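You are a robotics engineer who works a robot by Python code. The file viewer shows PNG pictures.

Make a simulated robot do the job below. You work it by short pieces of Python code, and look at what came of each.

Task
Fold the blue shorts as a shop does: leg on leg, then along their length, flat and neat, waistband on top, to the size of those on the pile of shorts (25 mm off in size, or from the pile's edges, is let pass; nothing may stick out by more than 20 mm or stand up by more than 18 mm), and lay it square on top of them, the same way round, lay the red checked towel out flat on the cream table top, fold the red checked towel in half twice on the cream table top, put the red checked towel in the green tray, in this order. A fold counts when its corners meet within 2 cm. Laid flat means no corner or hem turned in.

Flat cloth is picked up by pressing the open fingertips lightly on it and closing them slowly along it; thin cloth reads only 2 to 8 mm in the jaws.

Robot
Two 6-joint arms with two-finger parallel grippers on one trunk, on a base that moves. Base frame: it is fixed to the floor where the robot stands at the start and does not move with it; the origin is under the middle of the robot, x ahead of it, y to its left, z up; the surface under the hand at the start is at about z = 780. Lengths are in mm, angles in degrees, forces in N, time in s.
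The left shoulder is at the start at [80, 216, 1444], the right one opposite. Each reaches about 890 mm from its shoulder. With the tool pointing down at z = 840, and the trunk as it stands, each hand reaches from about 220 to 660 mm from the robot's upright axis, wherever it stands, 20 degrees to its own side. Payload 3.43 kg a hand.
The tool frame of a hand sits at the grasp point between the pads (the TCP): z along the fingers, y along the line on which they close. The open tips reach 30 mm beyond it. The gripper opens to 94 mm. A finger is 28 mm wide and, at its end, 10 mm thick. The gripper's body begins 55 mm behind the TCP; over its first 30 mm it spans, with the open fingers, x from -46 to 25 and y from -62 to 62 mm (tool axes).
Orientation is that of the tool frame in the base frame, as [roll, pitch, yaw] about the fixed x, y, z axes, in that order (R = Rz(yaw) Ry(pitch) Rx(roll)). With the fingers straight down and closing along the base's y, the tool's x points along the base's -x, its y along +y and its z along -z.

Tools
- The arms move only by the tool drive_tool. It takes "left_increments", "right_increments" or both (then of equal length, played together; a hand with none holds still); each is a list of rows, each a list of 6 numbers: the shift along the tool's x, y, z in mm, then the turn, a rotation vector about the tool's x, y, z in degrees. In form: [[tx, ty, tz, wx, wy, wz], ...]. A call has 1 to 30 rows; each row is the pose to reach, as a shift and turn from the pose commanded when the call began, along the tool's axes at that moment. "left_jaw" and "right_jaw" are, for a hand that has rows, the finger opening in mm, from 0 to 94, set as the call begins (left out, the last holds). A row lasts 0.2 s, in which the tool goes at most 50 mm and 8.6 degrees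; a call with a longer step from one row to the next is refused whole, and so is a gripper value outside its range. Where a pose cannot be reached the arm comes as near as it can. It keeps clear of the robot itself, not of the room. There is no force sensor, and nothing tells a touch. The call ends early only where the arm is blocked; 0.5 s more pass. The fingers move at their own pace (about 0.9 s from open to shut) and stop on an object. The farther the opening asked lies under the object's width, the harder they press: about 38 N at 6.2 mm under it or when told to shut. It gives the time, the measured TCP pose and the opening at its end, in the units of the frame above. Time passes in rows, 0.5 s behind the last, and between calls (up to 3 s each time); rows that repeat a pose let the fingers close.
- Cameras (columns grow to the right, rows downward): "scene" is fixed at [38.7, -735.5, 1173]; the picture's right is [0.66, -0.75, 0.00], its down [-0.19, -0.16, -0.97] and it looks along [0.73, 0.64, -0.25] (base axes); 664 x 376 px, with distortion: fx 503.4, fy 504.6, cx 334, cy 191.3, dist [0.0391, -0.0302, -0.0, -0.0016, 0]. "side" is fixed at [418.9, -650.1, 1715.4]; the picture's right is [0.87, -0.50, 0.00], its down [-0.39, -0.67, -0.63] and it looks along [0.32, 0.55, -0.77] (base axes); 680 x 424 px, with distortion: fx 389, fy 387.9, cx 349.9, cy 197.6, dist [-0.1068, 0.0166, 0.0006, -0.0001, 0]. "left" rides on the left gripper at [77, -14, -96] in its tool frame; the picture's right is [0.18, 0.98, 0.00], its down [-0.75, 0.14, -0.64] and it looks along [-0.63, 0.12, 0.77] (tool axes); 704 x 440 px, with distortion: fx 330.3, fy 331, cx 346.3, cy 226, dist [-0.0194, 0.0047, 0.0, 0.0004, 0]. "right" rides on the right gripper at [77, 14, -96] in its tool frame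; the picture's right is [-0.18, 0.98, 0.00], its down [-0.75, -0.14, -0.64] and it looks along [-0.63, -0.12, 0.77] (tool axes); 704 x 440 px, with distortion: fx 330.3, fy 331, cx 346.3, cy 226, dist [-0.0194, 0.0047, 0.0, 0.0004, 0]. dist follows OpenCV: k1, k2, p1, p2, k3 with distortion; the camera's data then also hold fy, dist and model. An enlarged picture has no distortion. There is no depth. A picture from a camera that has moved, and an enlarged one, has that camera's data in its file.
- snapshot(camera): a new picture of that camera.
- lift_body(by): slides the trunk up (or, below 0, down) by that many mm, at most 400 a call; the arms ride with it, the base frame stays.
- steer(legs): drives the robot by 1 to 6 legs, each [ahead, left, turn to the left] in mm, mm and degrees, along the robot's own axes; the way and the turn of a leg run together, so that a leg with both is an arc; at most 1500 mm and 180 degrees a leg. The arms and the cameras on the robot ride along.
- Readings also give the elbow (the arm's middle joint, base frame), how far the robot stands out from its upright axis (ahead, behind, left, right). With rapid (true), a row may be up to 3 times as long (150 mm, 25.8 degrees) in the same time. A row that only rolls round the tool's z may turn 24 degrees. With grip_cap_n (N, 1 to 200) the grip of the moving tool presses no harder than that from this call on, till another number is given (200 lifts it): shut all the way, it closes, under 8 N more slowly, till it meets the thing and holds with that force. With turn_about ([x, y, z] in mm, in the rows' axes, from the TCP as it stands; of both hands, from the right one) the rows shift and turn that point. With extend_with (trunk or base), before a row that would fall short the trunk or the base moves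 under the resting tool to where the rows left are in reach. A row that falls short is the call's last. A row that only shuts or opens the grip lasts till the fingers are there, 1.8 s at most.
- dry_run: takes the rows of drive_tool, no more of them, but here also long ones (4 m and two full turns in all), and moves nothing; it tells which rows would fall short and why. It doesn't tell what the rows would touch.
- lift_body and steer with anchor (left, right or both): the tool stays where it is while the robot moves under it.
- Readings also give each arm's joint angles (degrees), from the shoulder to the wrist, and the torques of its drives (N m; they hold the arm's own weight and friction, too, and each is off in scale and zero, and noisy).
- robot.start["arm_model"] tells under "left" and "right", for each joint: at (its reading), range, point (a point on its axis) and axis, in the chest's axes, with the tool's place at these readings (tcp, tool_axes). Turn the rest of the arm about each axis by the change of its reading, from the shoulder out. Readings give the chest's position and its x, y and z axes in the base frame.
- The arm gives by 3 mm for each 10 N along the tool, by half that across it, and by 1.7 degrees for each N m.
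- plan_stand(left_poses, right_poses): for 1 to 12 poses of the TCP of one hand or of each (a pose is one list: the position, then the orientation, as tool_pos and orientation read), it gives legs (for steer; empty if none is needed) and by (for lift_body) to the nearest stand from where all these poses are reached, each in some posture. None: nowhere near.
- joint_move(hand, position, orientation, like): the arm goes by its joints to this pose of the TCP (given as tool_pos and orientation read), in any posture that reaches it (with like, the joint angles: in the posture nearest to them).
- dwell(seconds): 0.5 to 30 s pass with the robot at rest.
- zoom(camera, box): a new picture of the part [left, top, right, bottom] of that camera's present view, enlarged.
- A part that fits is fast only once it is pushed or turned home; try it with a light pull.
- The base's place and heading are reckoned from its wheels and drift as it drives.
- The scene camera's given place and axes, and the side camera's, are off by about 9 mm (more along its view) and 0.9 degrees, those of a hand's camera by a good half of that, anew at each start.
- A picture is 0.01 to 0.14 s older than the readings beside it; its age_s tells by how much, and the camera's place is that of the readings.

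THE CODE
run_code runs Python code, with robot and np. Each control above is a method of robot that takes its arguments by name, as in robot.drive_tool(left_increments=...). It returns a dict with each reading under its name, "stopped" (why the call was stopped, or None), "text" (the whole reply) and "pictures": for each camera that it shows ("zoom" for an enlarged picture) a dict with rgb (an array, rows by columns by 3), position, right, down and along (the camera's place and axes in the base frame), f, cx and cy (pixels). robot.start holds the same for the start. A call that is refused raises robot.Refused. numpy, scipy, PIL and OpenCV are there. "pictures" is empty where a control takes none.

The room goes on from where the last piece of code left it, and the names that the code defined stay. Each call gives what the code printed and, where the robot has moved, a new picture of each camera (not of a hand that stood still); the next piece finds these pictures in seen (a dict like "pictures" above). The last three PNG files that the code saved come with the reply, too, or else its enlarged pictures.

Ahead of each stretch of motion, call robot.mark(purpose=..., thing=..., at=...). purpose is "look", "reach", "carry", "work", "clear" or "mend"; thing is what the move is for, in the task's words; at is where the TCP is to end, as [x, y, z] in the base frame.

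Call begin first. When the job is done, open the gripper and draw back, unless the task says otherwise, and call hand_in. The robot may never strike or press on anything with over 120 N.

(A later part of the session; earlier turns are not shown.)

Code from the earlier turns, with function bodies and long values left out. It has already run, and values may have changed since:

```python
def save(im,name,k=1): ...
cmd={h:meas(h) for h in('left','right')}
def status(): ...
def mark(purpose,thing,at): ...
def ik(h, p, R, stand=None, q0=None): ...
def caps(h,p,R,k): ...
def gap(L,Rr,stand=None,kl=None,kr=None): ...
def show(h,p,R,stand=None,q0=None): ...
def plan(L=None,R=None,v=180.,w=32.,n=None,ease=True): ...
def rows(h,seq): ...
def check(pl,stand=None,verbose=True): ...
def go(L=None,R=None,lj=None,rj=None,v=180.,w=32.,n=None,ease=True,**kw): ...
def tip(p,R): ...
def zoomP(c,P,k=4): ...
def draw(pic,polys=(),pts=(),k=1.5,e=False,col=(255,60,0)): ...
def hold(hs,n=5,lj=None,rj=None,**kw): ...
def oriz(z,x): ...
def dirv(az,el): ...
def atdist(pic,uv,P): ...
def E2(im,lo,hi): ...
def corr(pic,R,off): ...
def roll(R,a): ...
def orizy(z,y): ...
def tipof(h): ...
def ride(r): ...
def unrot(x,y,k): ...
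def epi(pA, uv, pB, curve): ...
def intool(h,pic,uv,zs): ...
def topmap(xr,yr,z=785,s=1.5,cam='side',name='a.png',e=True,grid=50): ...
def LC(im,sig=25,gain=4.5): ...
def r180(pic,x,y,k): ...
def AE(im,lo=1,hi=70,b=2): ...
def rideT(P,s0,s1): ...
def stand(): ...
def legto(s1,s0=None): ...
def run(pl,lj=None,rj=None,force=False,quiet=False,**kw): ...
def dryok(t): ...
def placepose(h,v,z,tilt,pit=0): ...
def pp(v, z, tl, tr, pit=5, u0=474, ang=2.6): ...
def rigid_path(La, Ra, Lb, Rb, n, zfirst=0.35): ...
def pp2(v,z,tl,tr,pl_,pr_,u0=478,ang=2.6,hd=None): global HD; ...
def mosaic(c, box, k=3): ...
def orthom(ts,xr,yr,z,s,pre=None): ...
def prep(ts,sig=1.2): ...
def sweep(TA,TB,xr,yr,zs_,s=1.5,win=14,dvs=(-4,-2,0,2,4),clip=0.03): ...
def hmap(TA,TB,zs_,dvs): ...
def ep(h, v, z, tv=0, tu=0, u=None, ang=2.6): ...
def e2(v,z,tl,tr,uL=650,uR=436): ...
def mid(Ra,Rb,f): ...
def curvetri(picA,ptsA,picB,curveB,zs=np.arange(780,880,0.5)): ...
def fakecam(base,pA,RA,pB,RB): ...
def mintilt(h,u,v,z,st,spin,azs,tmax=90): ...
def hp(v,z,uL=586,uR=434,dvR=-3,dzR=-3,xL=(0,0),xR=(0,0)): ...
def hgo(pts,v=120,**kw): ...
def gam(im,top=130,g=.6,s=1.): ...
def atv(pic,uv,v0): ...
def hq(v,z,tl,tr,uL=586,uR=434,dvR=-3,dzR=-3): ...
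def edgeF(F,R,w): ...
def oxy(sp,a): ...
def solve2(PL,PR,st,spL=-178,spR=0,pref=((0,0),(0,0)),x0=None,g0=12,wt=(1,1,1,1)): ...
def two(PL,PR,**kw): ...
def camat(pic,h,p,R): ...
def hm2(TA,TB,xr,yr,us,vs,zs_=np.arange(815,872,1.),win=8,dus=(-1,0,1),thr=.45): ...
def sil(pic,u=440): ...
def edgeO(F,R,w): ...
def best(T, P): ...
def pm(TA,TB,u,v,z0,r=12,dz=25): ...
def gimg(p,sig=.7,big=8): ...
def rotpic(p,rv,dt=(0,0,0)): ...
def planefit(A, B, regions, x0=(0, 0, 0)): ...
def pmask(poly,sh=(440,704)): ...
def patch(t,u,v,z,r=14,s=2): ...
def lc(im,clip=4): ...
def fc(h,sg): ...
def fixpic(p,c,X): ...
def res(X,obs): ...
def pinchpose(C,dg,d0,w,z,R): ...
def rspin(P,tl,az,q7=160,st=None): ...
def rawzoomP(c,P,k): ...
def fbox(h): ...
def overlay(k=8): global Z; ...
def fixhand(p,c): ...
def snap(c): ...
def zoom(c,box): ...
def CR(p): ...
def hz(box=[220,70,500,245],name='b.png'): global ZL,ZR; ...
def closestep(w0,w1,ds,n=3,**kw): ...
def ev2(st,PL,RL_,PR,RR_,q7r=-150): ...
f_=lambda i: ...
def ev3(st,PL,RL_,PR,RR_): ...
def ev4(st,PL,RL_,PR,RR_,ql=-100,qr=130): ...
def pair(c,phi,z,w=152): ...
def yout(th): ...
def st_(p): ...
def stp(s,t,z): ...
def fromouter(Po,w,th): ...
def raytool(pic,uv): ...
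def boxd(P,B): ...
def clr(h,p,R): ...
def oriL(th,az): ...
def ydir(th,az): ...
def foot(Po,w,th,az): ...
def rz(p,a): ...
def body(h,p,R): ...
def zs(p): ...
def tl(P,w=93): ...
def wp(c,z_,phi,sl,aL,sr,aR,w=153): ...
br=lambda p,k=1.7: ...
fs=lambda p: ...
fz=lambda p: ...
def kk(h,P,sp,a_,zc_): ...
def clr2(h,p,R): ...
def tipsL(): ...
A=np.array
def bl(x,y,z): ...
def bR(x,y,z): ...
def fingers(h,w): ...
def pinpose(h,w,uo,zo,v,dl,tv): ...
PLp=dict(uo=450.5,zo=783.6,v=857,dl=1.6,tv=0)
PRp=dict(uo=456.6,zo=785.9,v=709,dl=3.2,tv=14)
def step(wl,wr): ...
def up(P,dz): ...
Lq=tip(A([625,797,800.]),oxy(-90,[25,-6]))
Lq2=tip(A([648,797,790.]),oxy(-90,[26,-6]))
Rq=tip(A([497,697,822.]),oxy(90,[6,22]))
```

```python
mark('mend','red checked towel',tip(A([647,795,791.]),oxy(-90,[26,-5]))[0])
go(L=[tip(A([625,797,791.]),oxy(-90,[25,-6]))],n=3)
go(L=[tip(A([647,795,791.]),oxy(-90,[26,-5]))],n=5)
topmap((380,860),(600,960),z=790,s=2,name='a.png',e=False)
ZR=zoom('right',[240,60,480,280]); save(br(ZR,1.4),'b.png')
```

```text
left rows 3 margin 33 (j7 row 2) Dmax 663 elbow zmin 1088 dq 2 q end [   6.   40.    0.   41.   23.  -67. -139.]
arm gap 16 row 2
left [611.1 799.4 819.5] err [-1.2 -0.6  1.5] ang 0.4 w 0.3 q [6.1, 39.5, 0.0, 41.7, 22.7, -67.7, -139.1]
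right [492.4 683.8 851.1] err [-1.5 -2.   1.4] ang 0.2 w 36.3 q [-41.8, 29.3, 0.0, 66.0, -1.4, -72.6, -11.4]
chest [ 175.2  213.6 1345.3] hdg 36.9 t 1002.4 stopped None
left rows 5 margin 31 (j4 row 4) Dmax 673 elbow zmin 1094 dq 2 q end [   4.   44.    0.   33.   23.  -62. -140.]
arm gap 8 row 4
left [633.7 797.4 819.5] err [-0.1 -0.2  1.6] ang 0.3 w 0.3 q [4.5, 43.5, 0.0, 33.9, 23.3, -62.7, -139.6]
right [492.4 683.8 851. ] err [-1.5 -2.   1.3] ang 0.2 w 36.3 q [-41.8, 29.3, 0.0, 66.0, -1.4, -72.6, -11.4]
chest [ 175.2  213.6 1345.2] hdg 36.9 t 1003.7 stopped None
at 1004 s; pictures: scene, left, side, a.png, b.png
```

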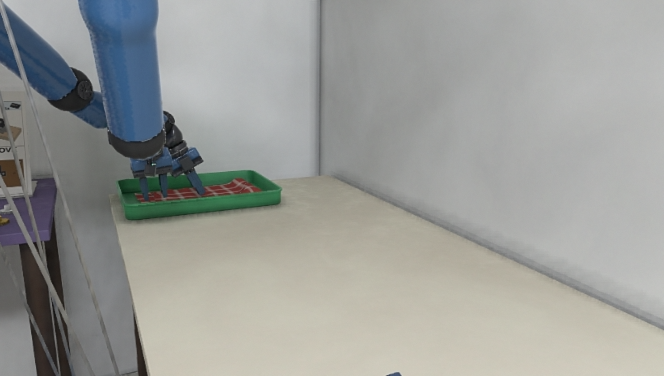

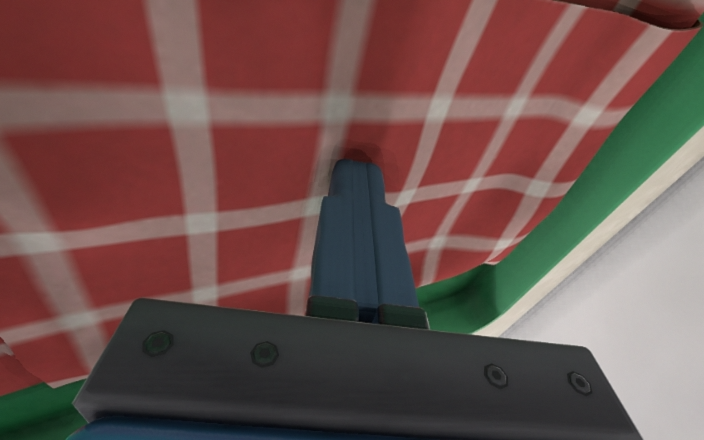

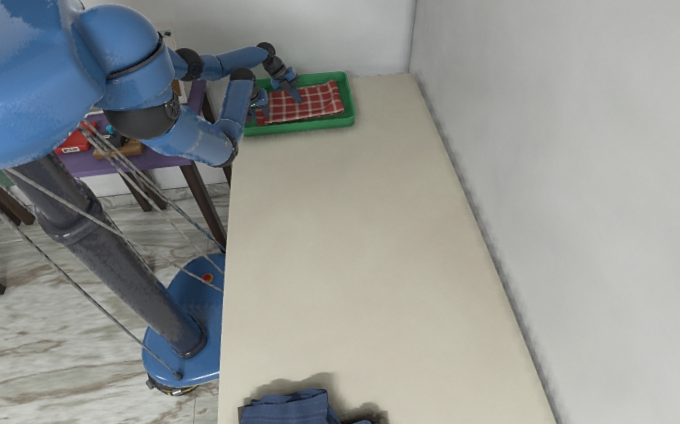

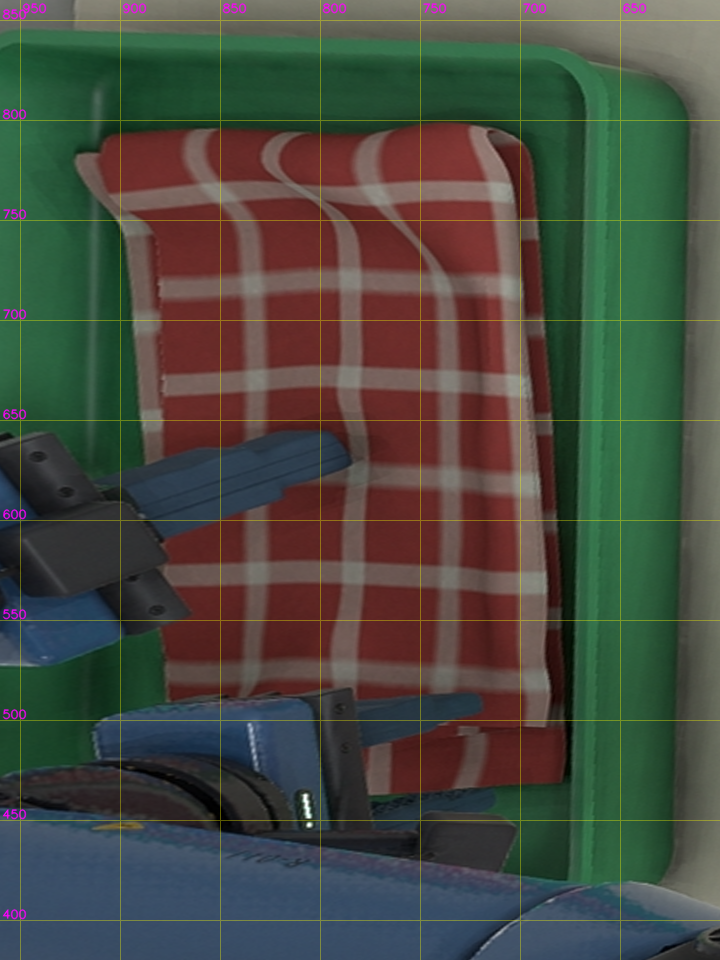

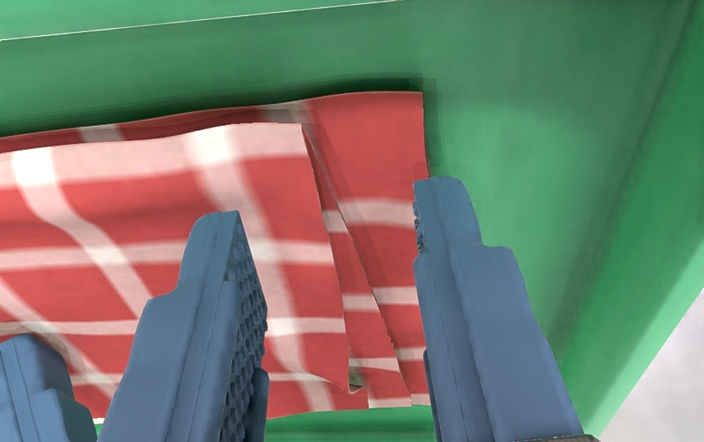

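```python
PLp.update(uo=457,zo=783.9,dl=1.8,v=858); PRp.update(uo=471,zo=786.0,dl=2.4,v=709)
Lq=up(pinpose('left',30,**PLp),13); Rq=up(pinpose('right',38,**PRp),16)
mark('mend','red checked towel',Lq[0])
go(L=[up(cmd['left'],14)],n=1,quiet=True)
go(L=[tip(A([590,822,825.]),oxy(-90,[19,-4])),tip(A([515,850,822.]),oxy(-90,[8,-1])),Lq],R=[cmd['right'],tip(A([498,702,816.]),oxy(90,[5,19])),Rq],lj=30,rj=38,v=150)
hz([240,90,480,240])
print(fingers('left',30)); print(fingers('right',38))
```

```text
left rows 7 margin 26 (j6 row 5) Dmax 659 elbow zmin 1071 dq 7 q end [  13.   35.    0.   54.    2.  -88. -140.]
right rows 7 margin 42 (j6 row 3) Dmax 656 elbow zmin 1048 dq 8 q end [-41.  40.   0.  45.   0. -71. -12.]
arm gap 14 row 0
left [479.9 857.5 827.6] err [-0.7 -0.5 -0.4] ang 0.3 w 29.8 q [12.8, 35.4, 0.0, 54.4, 1.9, -88.2, -139.8]
right [496.4 699.9 834.3] err [-2.  -1.8  1.8] ang 0.2 w 38.0 q [-41.3, 39.5, 0.0, 47.0, 0.1, -72.0, -11.9]
chest [ 175.5  214.  1345.2] hdg 36.9 t 1006.2 stopped None
[array([496.2, 857.5, 798.3]), array([506.1, 857.4, 798.7]), array([466.2, 857.6, 797. ]), array([456.2, 857.6, 796.6])]
[array([479. , 707.4, 804.3]), array([469. , 707.5, 803.8]), array([517. , 707.1, 806.2]), array([526.9, 707. , 806.7])]
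at 1006 s; pictures: scene, right, left, side, b.png
```

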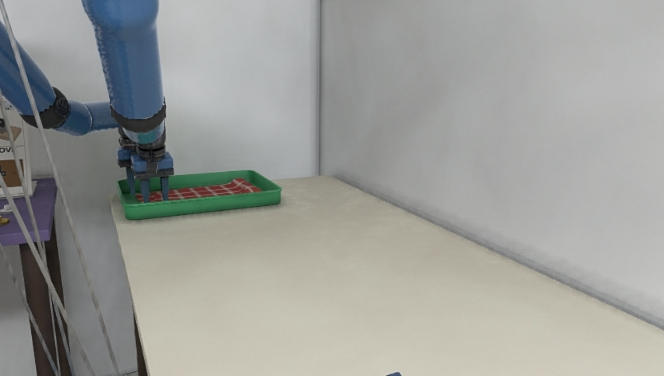

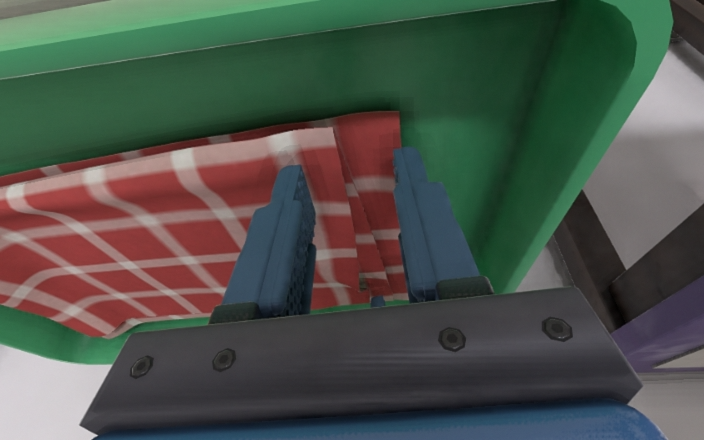

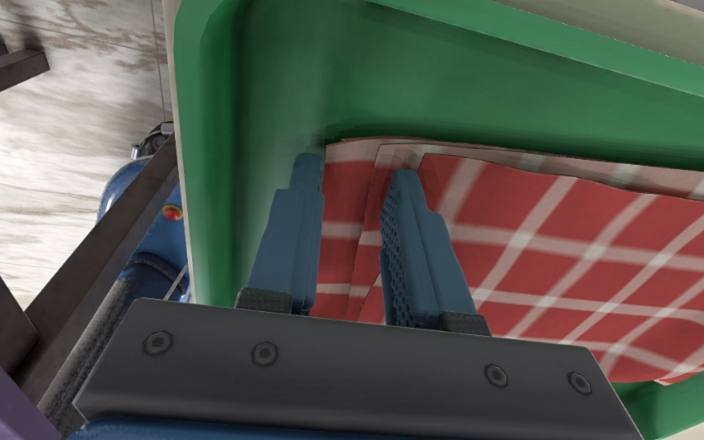

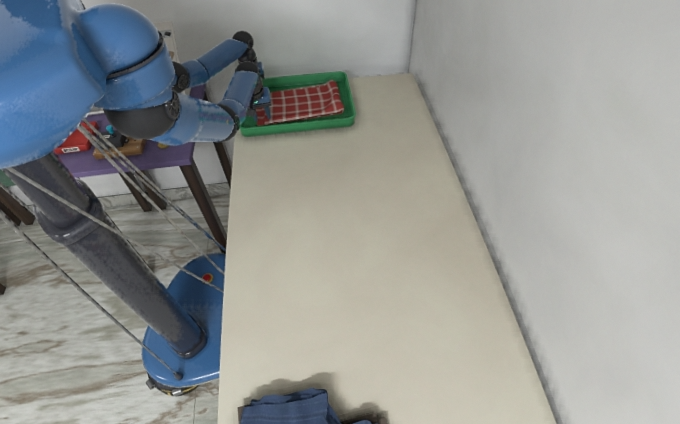

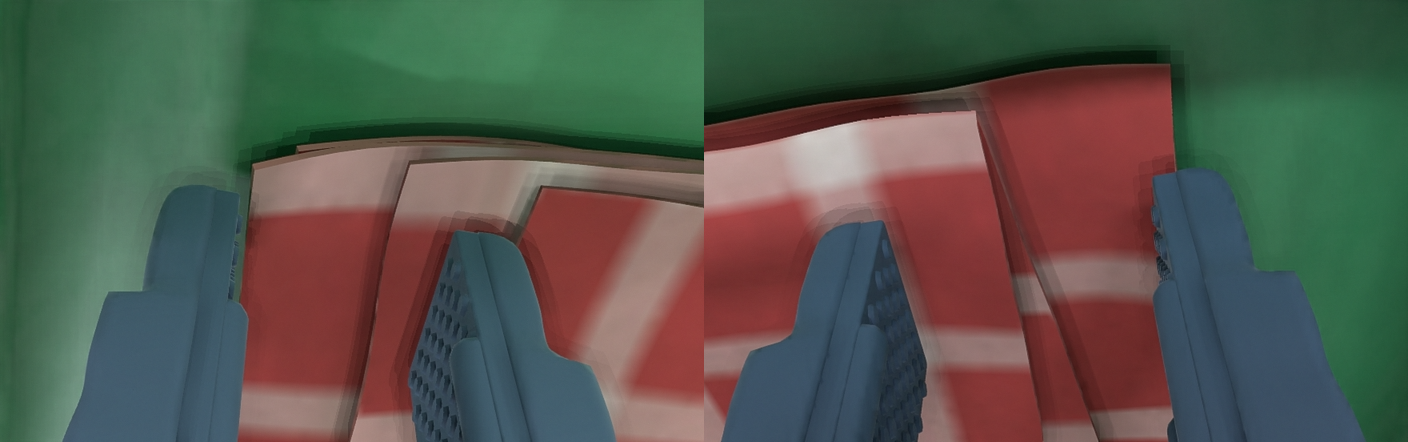

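```python
print('A tip',bl(253,163,787),'A hem',bl(247,300,787),bl(238,438,787),'B tip',bl(298,146,785),'C tip',bl(410,163,788),'D tip',bl(542,186,790),'C hem',bl(378,290,788),bl(352,438,788),'D hem',bl(520,238,790))
print('AB nose',bR(1170,65,786),'AB hem',bR(1176,168,786),bR(1172,420,786),'CD nose',bR(976,112,790),'C hem',bR(1035,280,788),bR(1098,438,788),'D hem',bR(1015,280,790),bR(1042,438,790))
```

```text
A tip [466.1 871.9 787. ] A hem [468.6 847.3 787. ] [471.3 816.2 787. ] B tip [472.5 874.8 785. ] C tip [489.2 876.2 788. ] D tip [509.4 876.7 790. ] C hem [489.5 853.2 788. ] [492.2 820.2 788. ] D hem [509.  867.5 790. ]
AB nose [472.5 686.1 786. ] AB hem [472.7 705.4 786. ] [477.2 777.  786. ] CD nose [501. 686. 790.] C hem [498.9 725.  788. ] [493.7 778.2 788. ] D hem [502.  722.2 790. ] [505.5 773.  790. ]
at 1006 s; pictures: none, as the robot has not moved
```

```python
PLp.update(uo=464.7,zo=784.0,dl=1.5,v=859); PRp.update(uo=472,zo=786.0,dl=2.3,v=709)
mark('mend','red checked towel',pinpose('left',23,**PLp)[0])
go(L=[up(pinpose('left',23,**PLp),6),pinpose('left',23,**PLp)],R=[up(pinpose('right',35,**PRp),8),pinpose('right',35,**PRp)],lj=23,rj=35,n=5)
step(19,31); step(15,27); step(11,23)
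status()
hz([260,100,480,237])
print(fingers('left',11)); print(fingers('right',23))
```

```text
left rows 5 margin 28 (j6 row 0) Dmax 648 elbow zmin 1073 dq 2 q end [  12.   37.    0.   50.    2.  -85. -139.]
right rows 5 margin 39 (j4 row 4) Dmax 664 elbow zmin 1093 dq 2 q end [-41.  41.   0.  41.   0. -68. -12.]
arm gap 43 row 1
left [483.8 859.5 817.7] err [-1.   0.5  2.8] ang 0.2 w 23.0 q [12.5, 36.8, 0.0, 49.8, 1.9, -85.0, -139.7]
right [495.2 700.2 819.5] err [-2.8 -1.6  3. ] ang 0.3 w 35.2 q [-41.3, 40.3, 0.0, 42.6, 0.1, -68.5, -11.8]
chest [ 174.   212.9 1345.5] hdg 36.9 t 1007.3 stopped None
left [477.6 859.6 817.8] err [-0.5  0.6  2.8] ang 0.2 w 8.9 q [13.4, 34.9, 0.0, 53.0, 3.0, -85.4, -140.7]
right [489.9 700.  819.1] err [-1.5 -1.8  2.6] ang 0.5 w 21.6 q [-42.2, 40.2, 0.0, 42.9, -1.0, -68.9, -10.9]
chest [ 174.3  212.7 1345.3] hdg 36.9 t 1009.6 stopped None
[array([485.1, 859.6, 788.3]), array([495.1, 859.6, 789. ]), array([474.2, 859.7, 787.5]), array([464.2, 859.7, 786.8])]
[array([480.2, 707.2, 789.3]), array([470.3, 707.2, 788.7]), array([503.2, 707.1, 790.7]), array([513.2, 707. , 791.4])]
at 1010 s; pictures: scene, right, left, side, b.png
```

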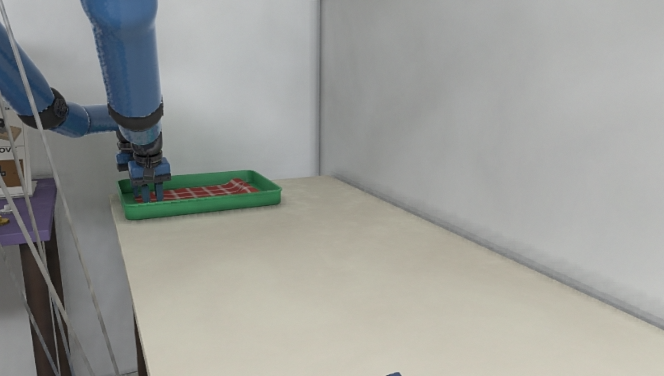

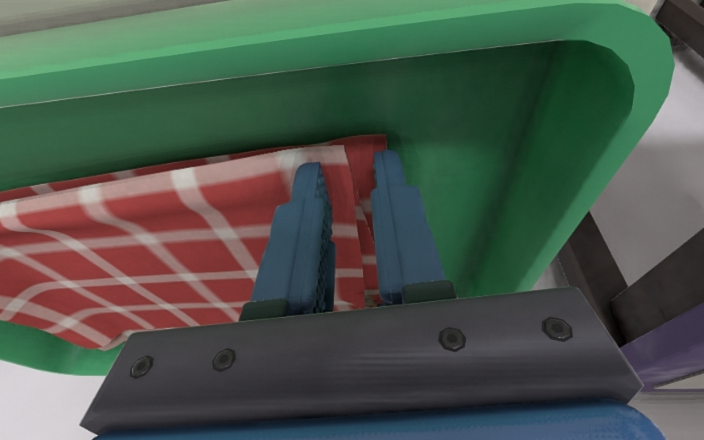

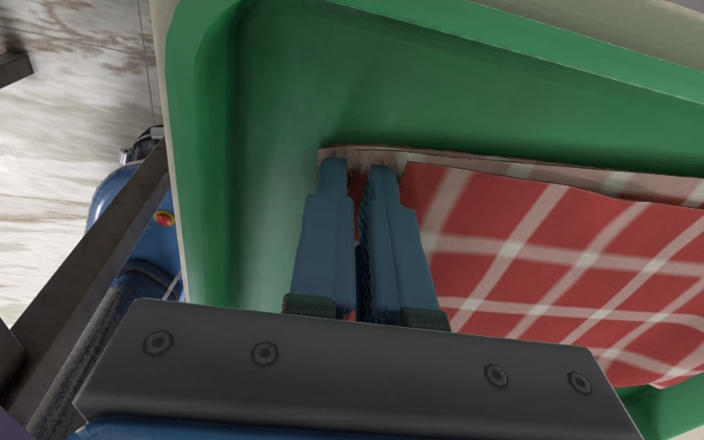

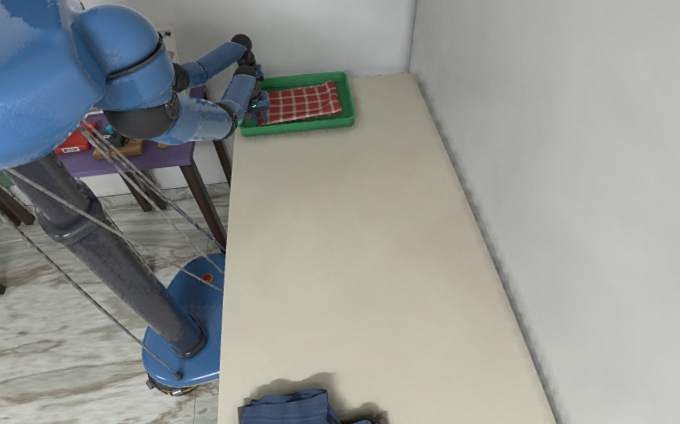

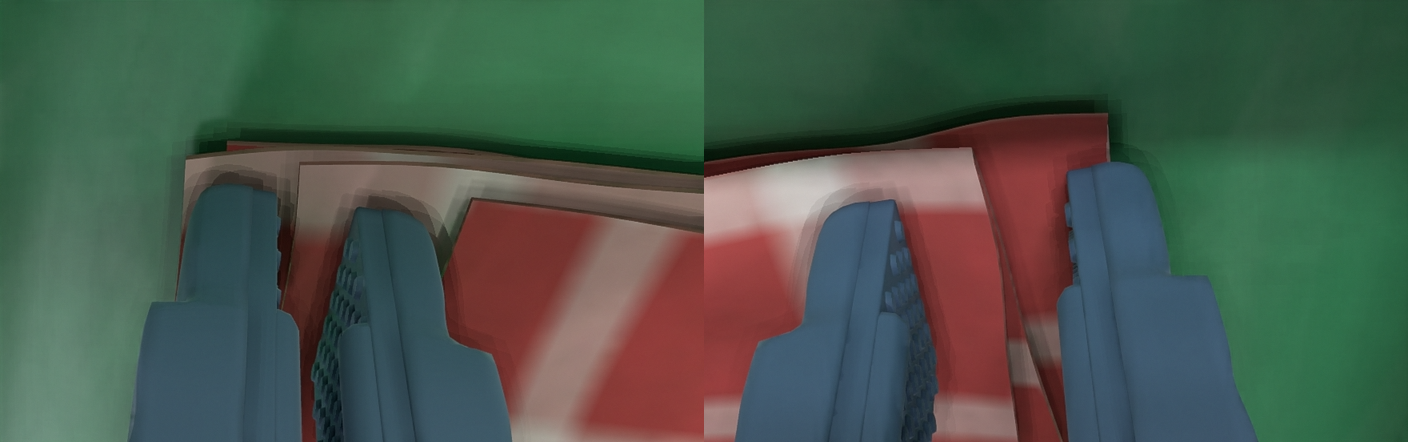

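```python
print('A tip',bl(186,158,787),'B tip',bl(228,142,785),'C tip',bl(300,164,788),'D tip',bl(471,199,790))
print('AB nose',bR(1108,114,786),'CD nose',bR(972,149,790))
PLp.update(uo=465.5); PRp.update(uo=472.5)
step(5,18)
go(R=[pinpose('right',14,**PRp)],rj=14,n=1,quiet=True)
go(R=[pinpose('right',10,**PRp)],rj=10,n=1,quiet=True)
status()
hz([260,100,480,237])
print(fingers('left',5)); print(fingers('right',10))
```

```text
A tip [461.9 875.  787. ] B tip [467.1 877.  785. ] C tip [476.3 876.8 788. ] D tip [499.  876.1 790. ]
AB nose [471.7 684.5 786. ] CD nose [488.6 683.8 790. ]
left [472.9 858.5 817.3] err [-2.  -0.5  2.2] ang 0.3 w 5.1 q [14.2, 33.2, 0.0, 56.0, 4.6, -85.4, -141.2]
right [480.9 699.6 819.1] err [-3.  -2.2  2.5] ang 0.4 w 8.7 q [-43.9, 39.3, 0.0, 44.4, -4.1, -69.1, -8.4]
chest [ 174.1  212.8 1345.3] hdg 36.9 t 1012.6 stopped None
[array([478.6, 858.5, 787.7]), array([488.5, 858.5, 788.8]), array([473.6, 858.5, 787.2]), array([463.7, 858.5, 786.2])]
[array([479.2, 706.8, 789.6]), array([469.3, 706.9, 788.5]), array([489.2, 706.7, 790.7]), array([499.1, 706.6, 791.8])]
at 1013 s; pictures: scene, right, left, side, b.png
```

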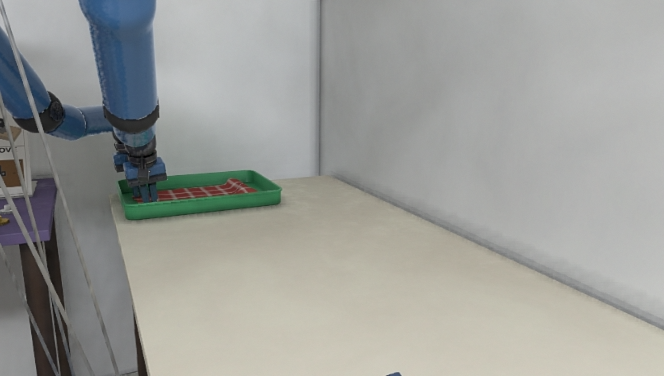

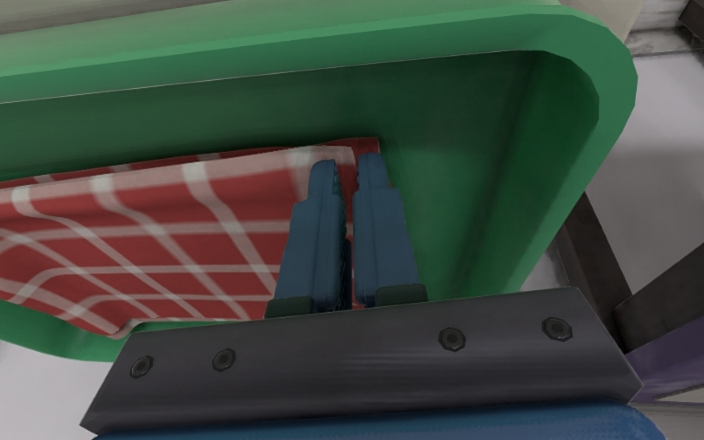

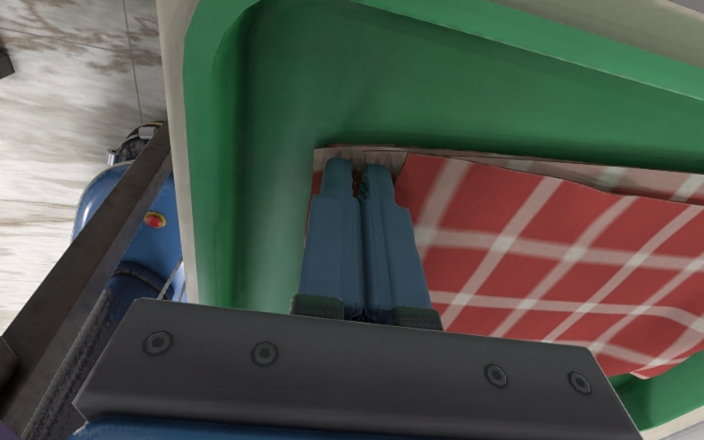

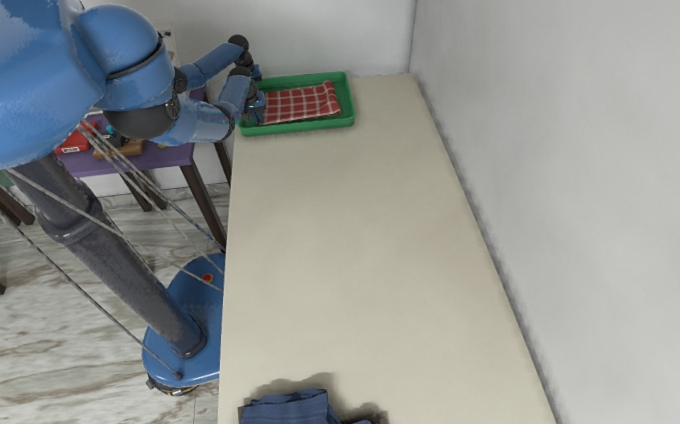

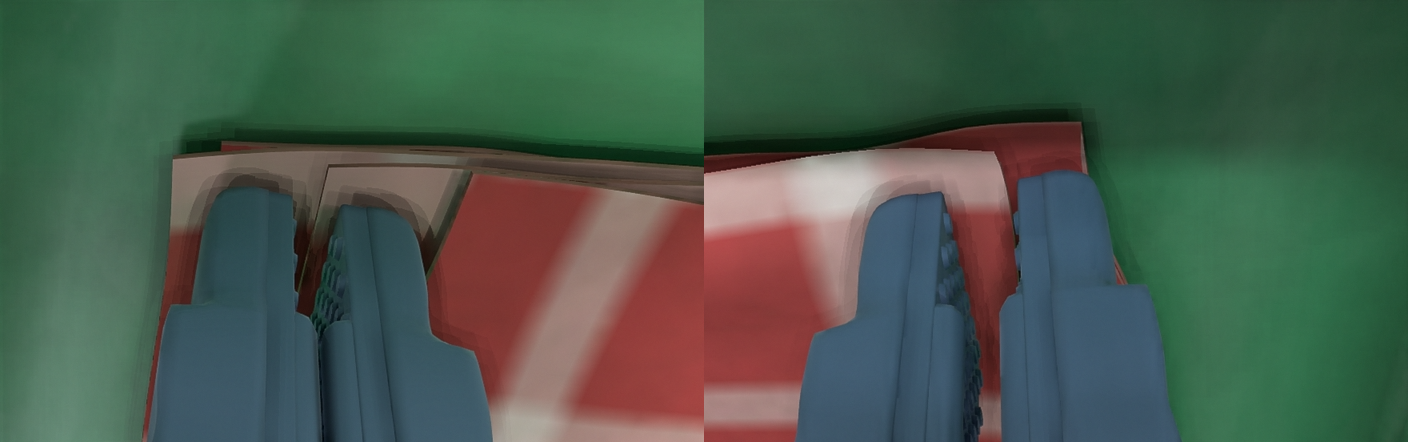

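```python
print('A tip',bl(173,157,787),'B tip',bl(222,143,785),'C tip',bl(328,167,788),'D tip',bl(473,172,790))
print('AB nose',bR(1082,122,786),'CD nose',bR(995,152,790))
PLp.update(uo=456)
mark('mend','red checked towel',up(pinpose('left',22,**PLp),11)[0])
go(L=[up(cmd['left'],10)],n=1,quiet=True)
go(L=[up(pinpose('left',22,**PLp),11)],lj=22,n=2)
hz([240,90,480,240])
topmap((380,860),(600,960),z=790,s=2,name='a.png',e=False)
print(fingers('left',22))
```

```text
A tip [457.1 874.5 787. ] B tip [463.2 876.2 785. ] C tip [476.8 876.2 788. ] D tip [495.1 879.1 790. ]
AB nose [469.9 685.5 786. ] CD nose [480.6 685.3 790. ]
left rows 2 margin 27 (j6 row 1) Dmax 639 elbow zmin 1067 dq 2 q end [  13.   35.    0.   54.    2.  -88. -140.]
arm gap 30 row 1
left [474.2 859.2 827.8] err [-1.4  0.2  1.8] ang 0.0 w 22.3 q [13.3, 34.7, 0.0, 55.4, 2.0, -88.2, -140.1]
right [481.1 699.9 819. ] err [-2.8 -1.9  2.4] ang 0.5 w 8.7 q [-43.9, 39.4, 0.0, 44.4, -4.1, -69.1, -8.4]
chest [ 174.4  213.2 1345.3] hdg 36.9 t 1014.0 stopped None
[array([486.6, 859.2, 798.4]), array([496.6, 859.2, 798.8]), array([464.6, 859.2, 797.3]), array([454.6, 859.2, 796.8])]
at 1014 s; pictures: scene, left, side, b.png, a.png
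```

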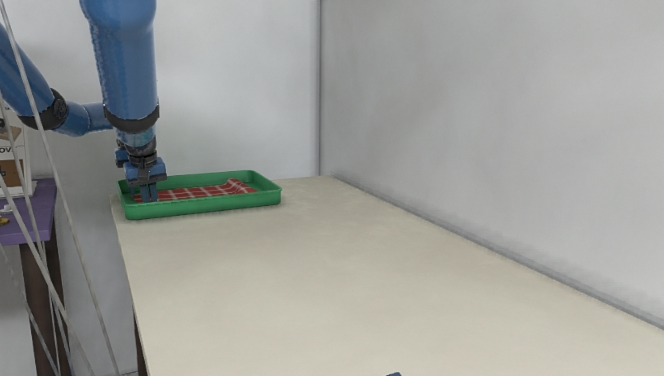

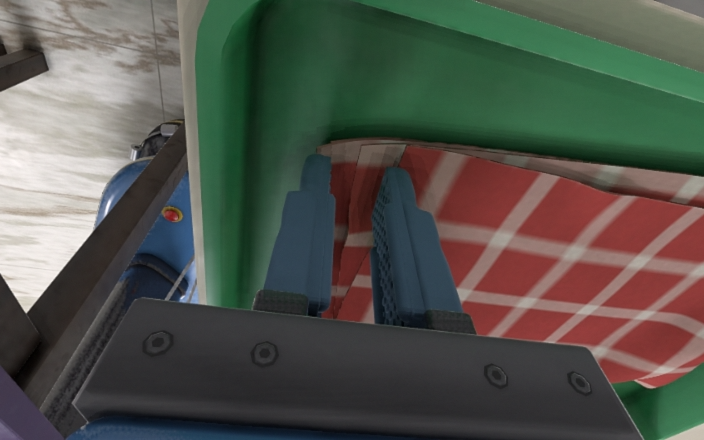

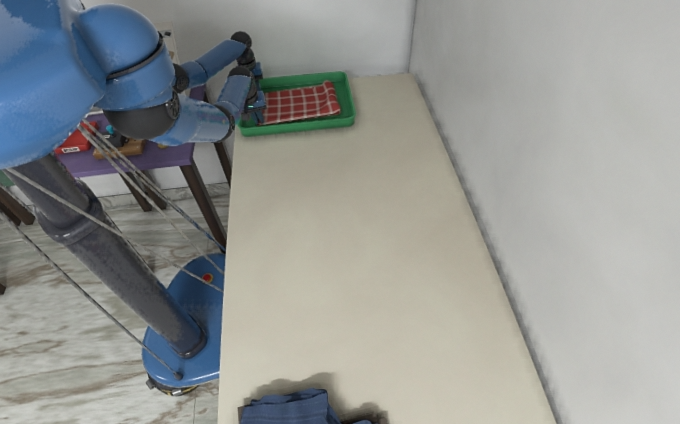

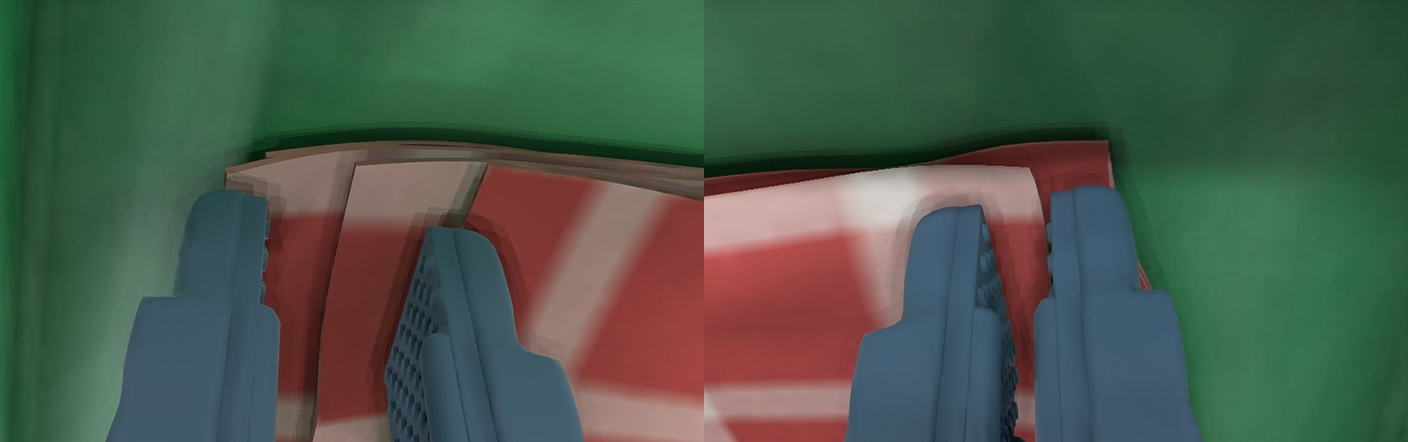

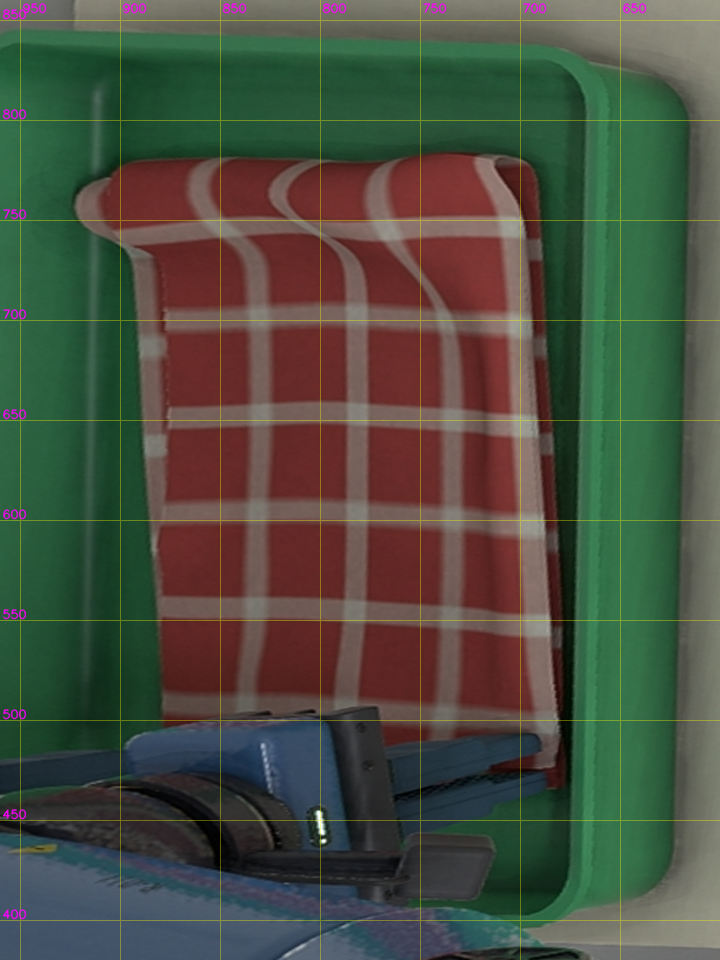

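```python
print('A tip',bl(226,170,788),'B tip',bl(266,152,785),'C tip',bl(356,164,789),'D tip',bl(488,166,790),'C hem',bl(325,300,788),bl(312,438,788),'D hem',bl(463,222,790))
Z=zoom('left',[280,120,600,320]); save(br(Z,1.5),'c.png')
```

```text
A tip [456.1 870.9 788. ] B tip [461.8 873.3 785. ] C tip [474.9 875.5 789. ] D tip [494.2 878.9 790. ] C hem [475.3 850.2 788. ] [478.9 819.4 788. ] D hem [493.2 869.1 790. ]
at 1014 s; pictures: c.png
```

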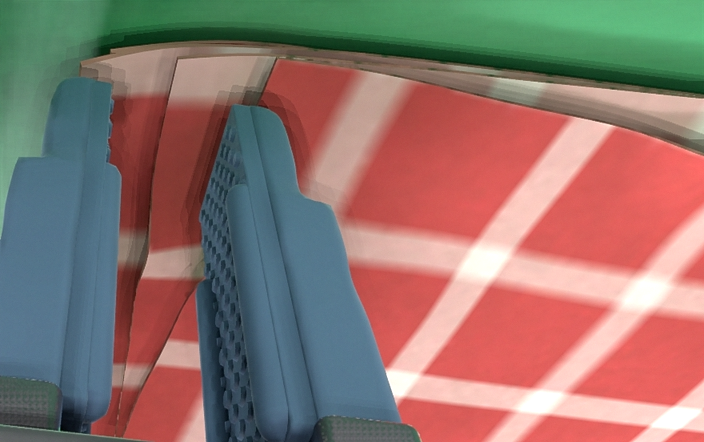

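```python
def pin2(w,ui,zi,v,dl):
    t=min(np.arcsin(min(dl/w,1)),np.radians(11)); c=A([ui+w/2*np.cos(t),v,zi+w/2*np.sin(t)])
    return tip(c,oxy(-90,[np.degrees(t),0]))
P2=dict(ui=466.7,zi=784.2,v=861,dl=2.4)
mark('mend','red checked towel',pin2(38,**P2)[0])
go(L=[up(pin2(38,**P2),9),pin2(38,**P2)],lj=38,n=5)
print(fingers('left',38))
for w in (34,30,26,22): go(L=[pin2(w,**P2)],lj=w,n=1,quiet=True)
status()
hz([260,100,480,237])
print(fingers('left',22))
```

```text
left rows 5 margin 28 (j6 row 0) Dmax 648 elbow zmin 1072 dq 2 q end [  13.   37.    0.   50.    3.  -84. -140.]
arm gap 28 row 4
left [483.4 861.1 818.5] err [-0.3  0.1  3.2] ang 0.5 w 38.3 q [12.9, 36.1, 0.0, 51.0, 2.4, -84.7, -139.8]
right [480.9 699.6 819.1] err [-3.  -2.2  2.5] ang 0.4 w 8.6 q [-43.9, 39.4, 0.0, 44.3, -4.1, -69.0, -8.4]
chest [ 174.1  212.8 1345.4] hdg 36.9 t 1015.3 stopped None
[array([504.2, 861.3, 789.7]), array([514.2, 861.3, 790.3]), array([466.2, 861.3, 787.4]), array([456.3, 861.3, 786.8])]
left [473.9 860.6 818.2] err [-0.4 -0.4  3. ] ang 0.2 w 20.1 q [14.5, 33.4, 0.0, 55.6, 5.0, -85.0, -141.8]
right [481.1 699.5 819.1] err [-2.9 -2.3  2.5] ang 0.5 w 8.6 q [-43.8, 39.4, 0.0, 44.3, -4.1, -69.0, -8.4]
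chest [ 174.1  212.7 1345.4] hdg 36.9 t 1018.0 stopped None
[array([488.2, 860.6, 789.6]), array([498.1, 860.6, 790.7]), array([466.3, 860.7, 787.2]), array([456.4, 860.7, 786. ])]
at 1018 s; pictures: scene, left, side, b.png
```

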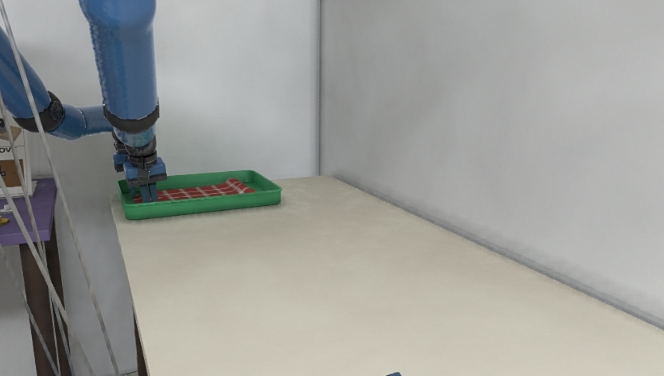

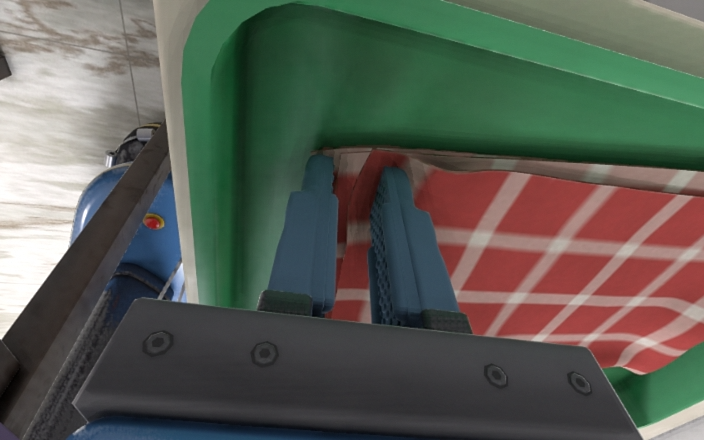

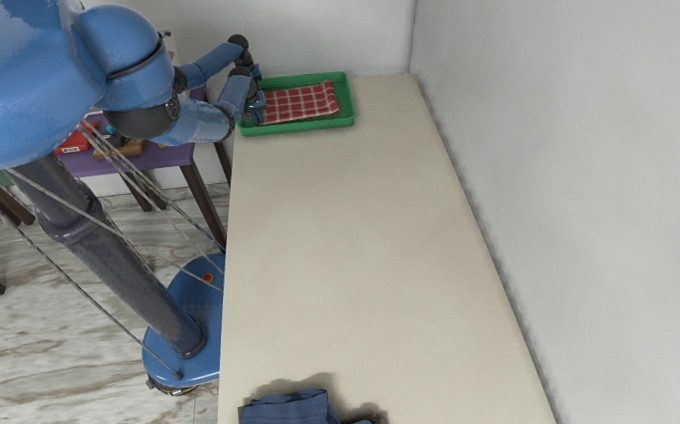

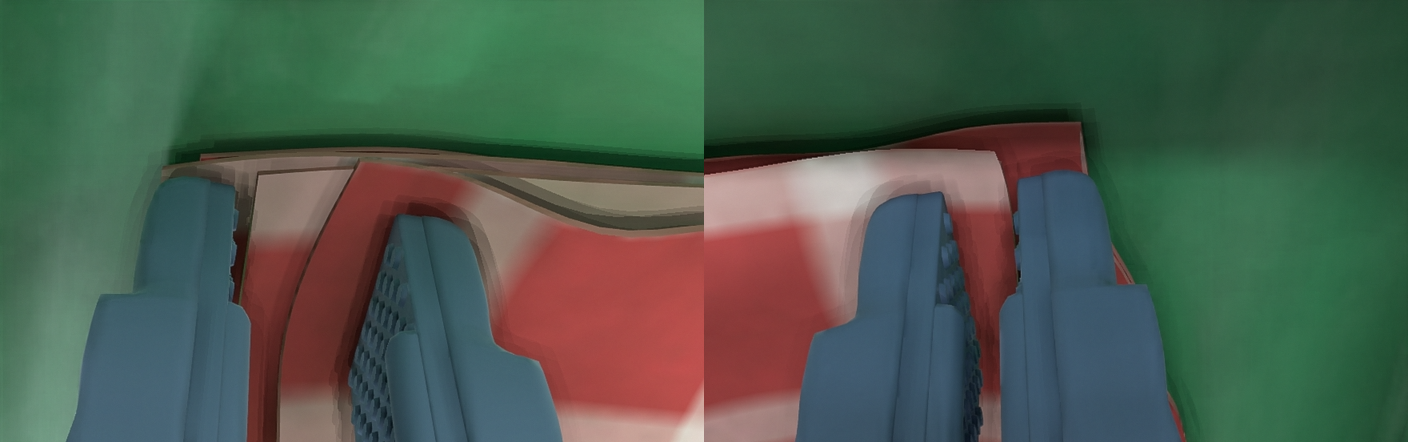

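```python
print('A tip',bl(162,170,787),'B tip',bl(201,154,785),'C tip',bl(258,174,788),'D tip',bl(361,161,790),'D hem',bl(290,320,791))
P2.update(dl=2.1)
for w in (16,12,8.5): go(L=[pin2(w,**P2)],lj=w,n=1,quiet=True)
status()
hz([260,100,480,237])
print(fingers('left',8.5))
```

```text
A tip [456.1 874.8 787. ] B tip [461.  876.6 785. ] C tip [468.3 876.3 788. ] D tip [480.7 880.7 790. ] D hem [476.1 855.9 791. ]
left [464.5 861.4 818.3] err [-0.6  0.4  3.8] ang 0.4 w 12.2 q [16.8, 30.1, 0.0, 60.8, 9.0, -84.3, -143.9]
right [481.1 699.3 819.1] err [-2.9 -2.4  2.5] ang 0.4 w 8.6 q [-43.8, 39.4, 0.0, 44.3, -4.1, -69.0, -8.4]
chest [ 173.9  212.3 1345.4] hdg 36.9 t 1021.1 stopped None
[array([474.6, 861.6, 789.7]), array([484.4, 861.6, 791.7]), array([466.2, 861.5, 788. ]), array([456.4, 861.5, 786.1])]
at 1021 s; pictures: scene, left, side, b.png
```

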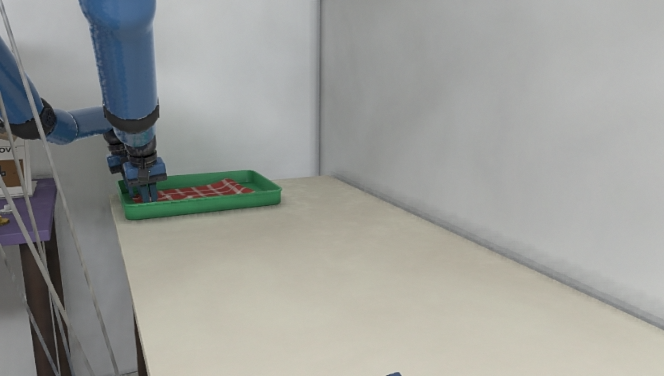

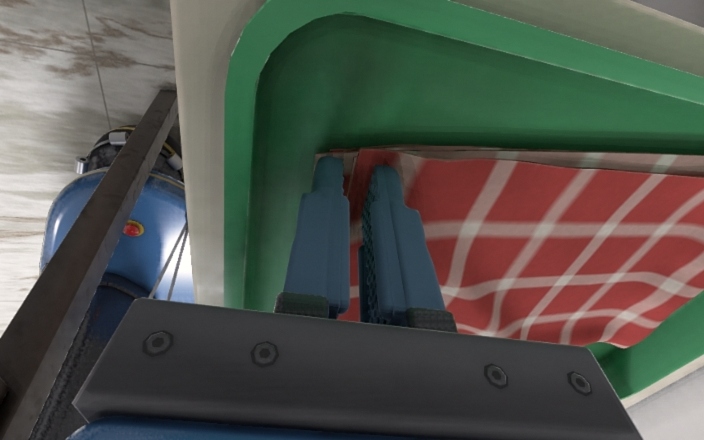

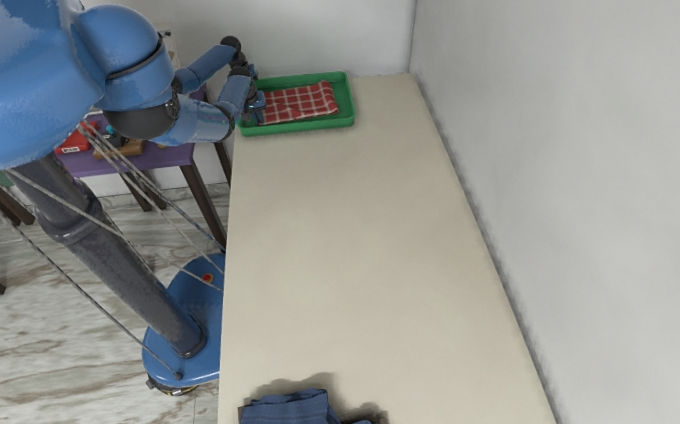

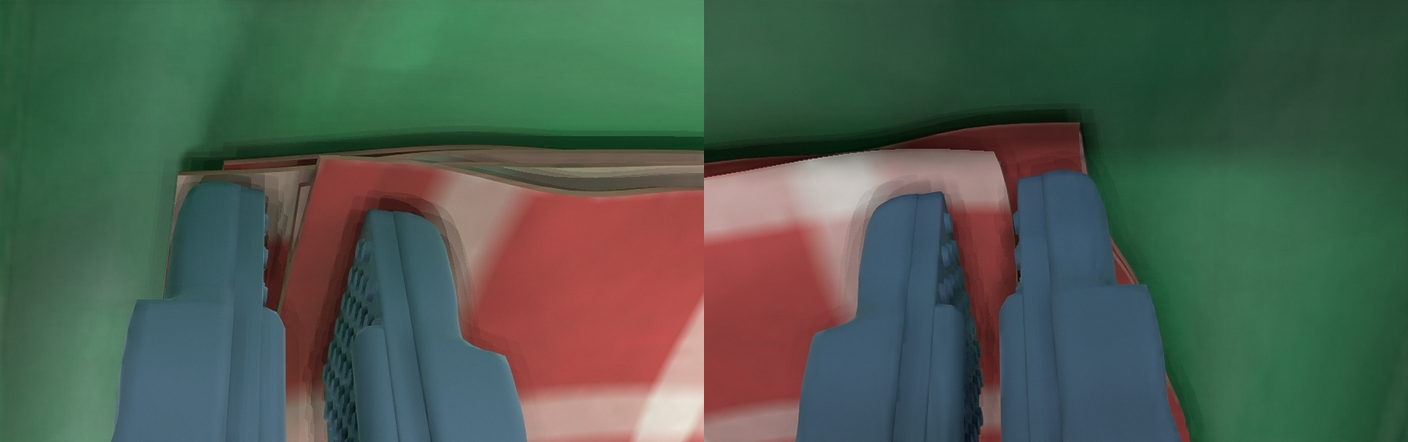

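```python
print('A tip',bl(177,172,787),'B tip',bl(224,161,785),'C tip',bl(298,185,788),'D tip',bl(318,156,790),'D hem',bl(283,305,791))
P2.update(ui=467.7,zi=784.6)
go(L=[pin2(6,**P2)],lj=6,n=2)
hz([260,100,480,237])
topmap((380,860),(600,960),z=790,s=2,name='a.png',e=False)
```

```text
A tip [451.  875.6 787. ] B tip [457.3 876.6 785. ] C tip [466.9 875.5 788. ] D tip [468.  880.9 790. ] D hem [467.7 858.4 791. ]
left rows 2 margin 28 (j7 row 1) Dmax 627 elbow zmin 1052 dq 1 q end [  17.   30.    0.   60.    9.  -84. -144.]
arm gap 50 row 0
left [464.6 861.2 818.2] err [-0.3  0.2  3.6] ang 0.4 w 5.4 q [16.6, 29.9, 0.0, 61.2, 8.6, -84.3, -143.8]
right [481.1 699.5 819.1] err [-2.9 -2.3  2.5] ang 0.4 w 8.6 q [-43.8, 39.4, 0.0, 44.3, -4.1, -69.0, -8.4]
chest [ 174.   212.7 1345.3] hdg 36.9 t 1022.0 stopped None
at 1022 s; pictures: scene, left, side, b.png, a.png
```

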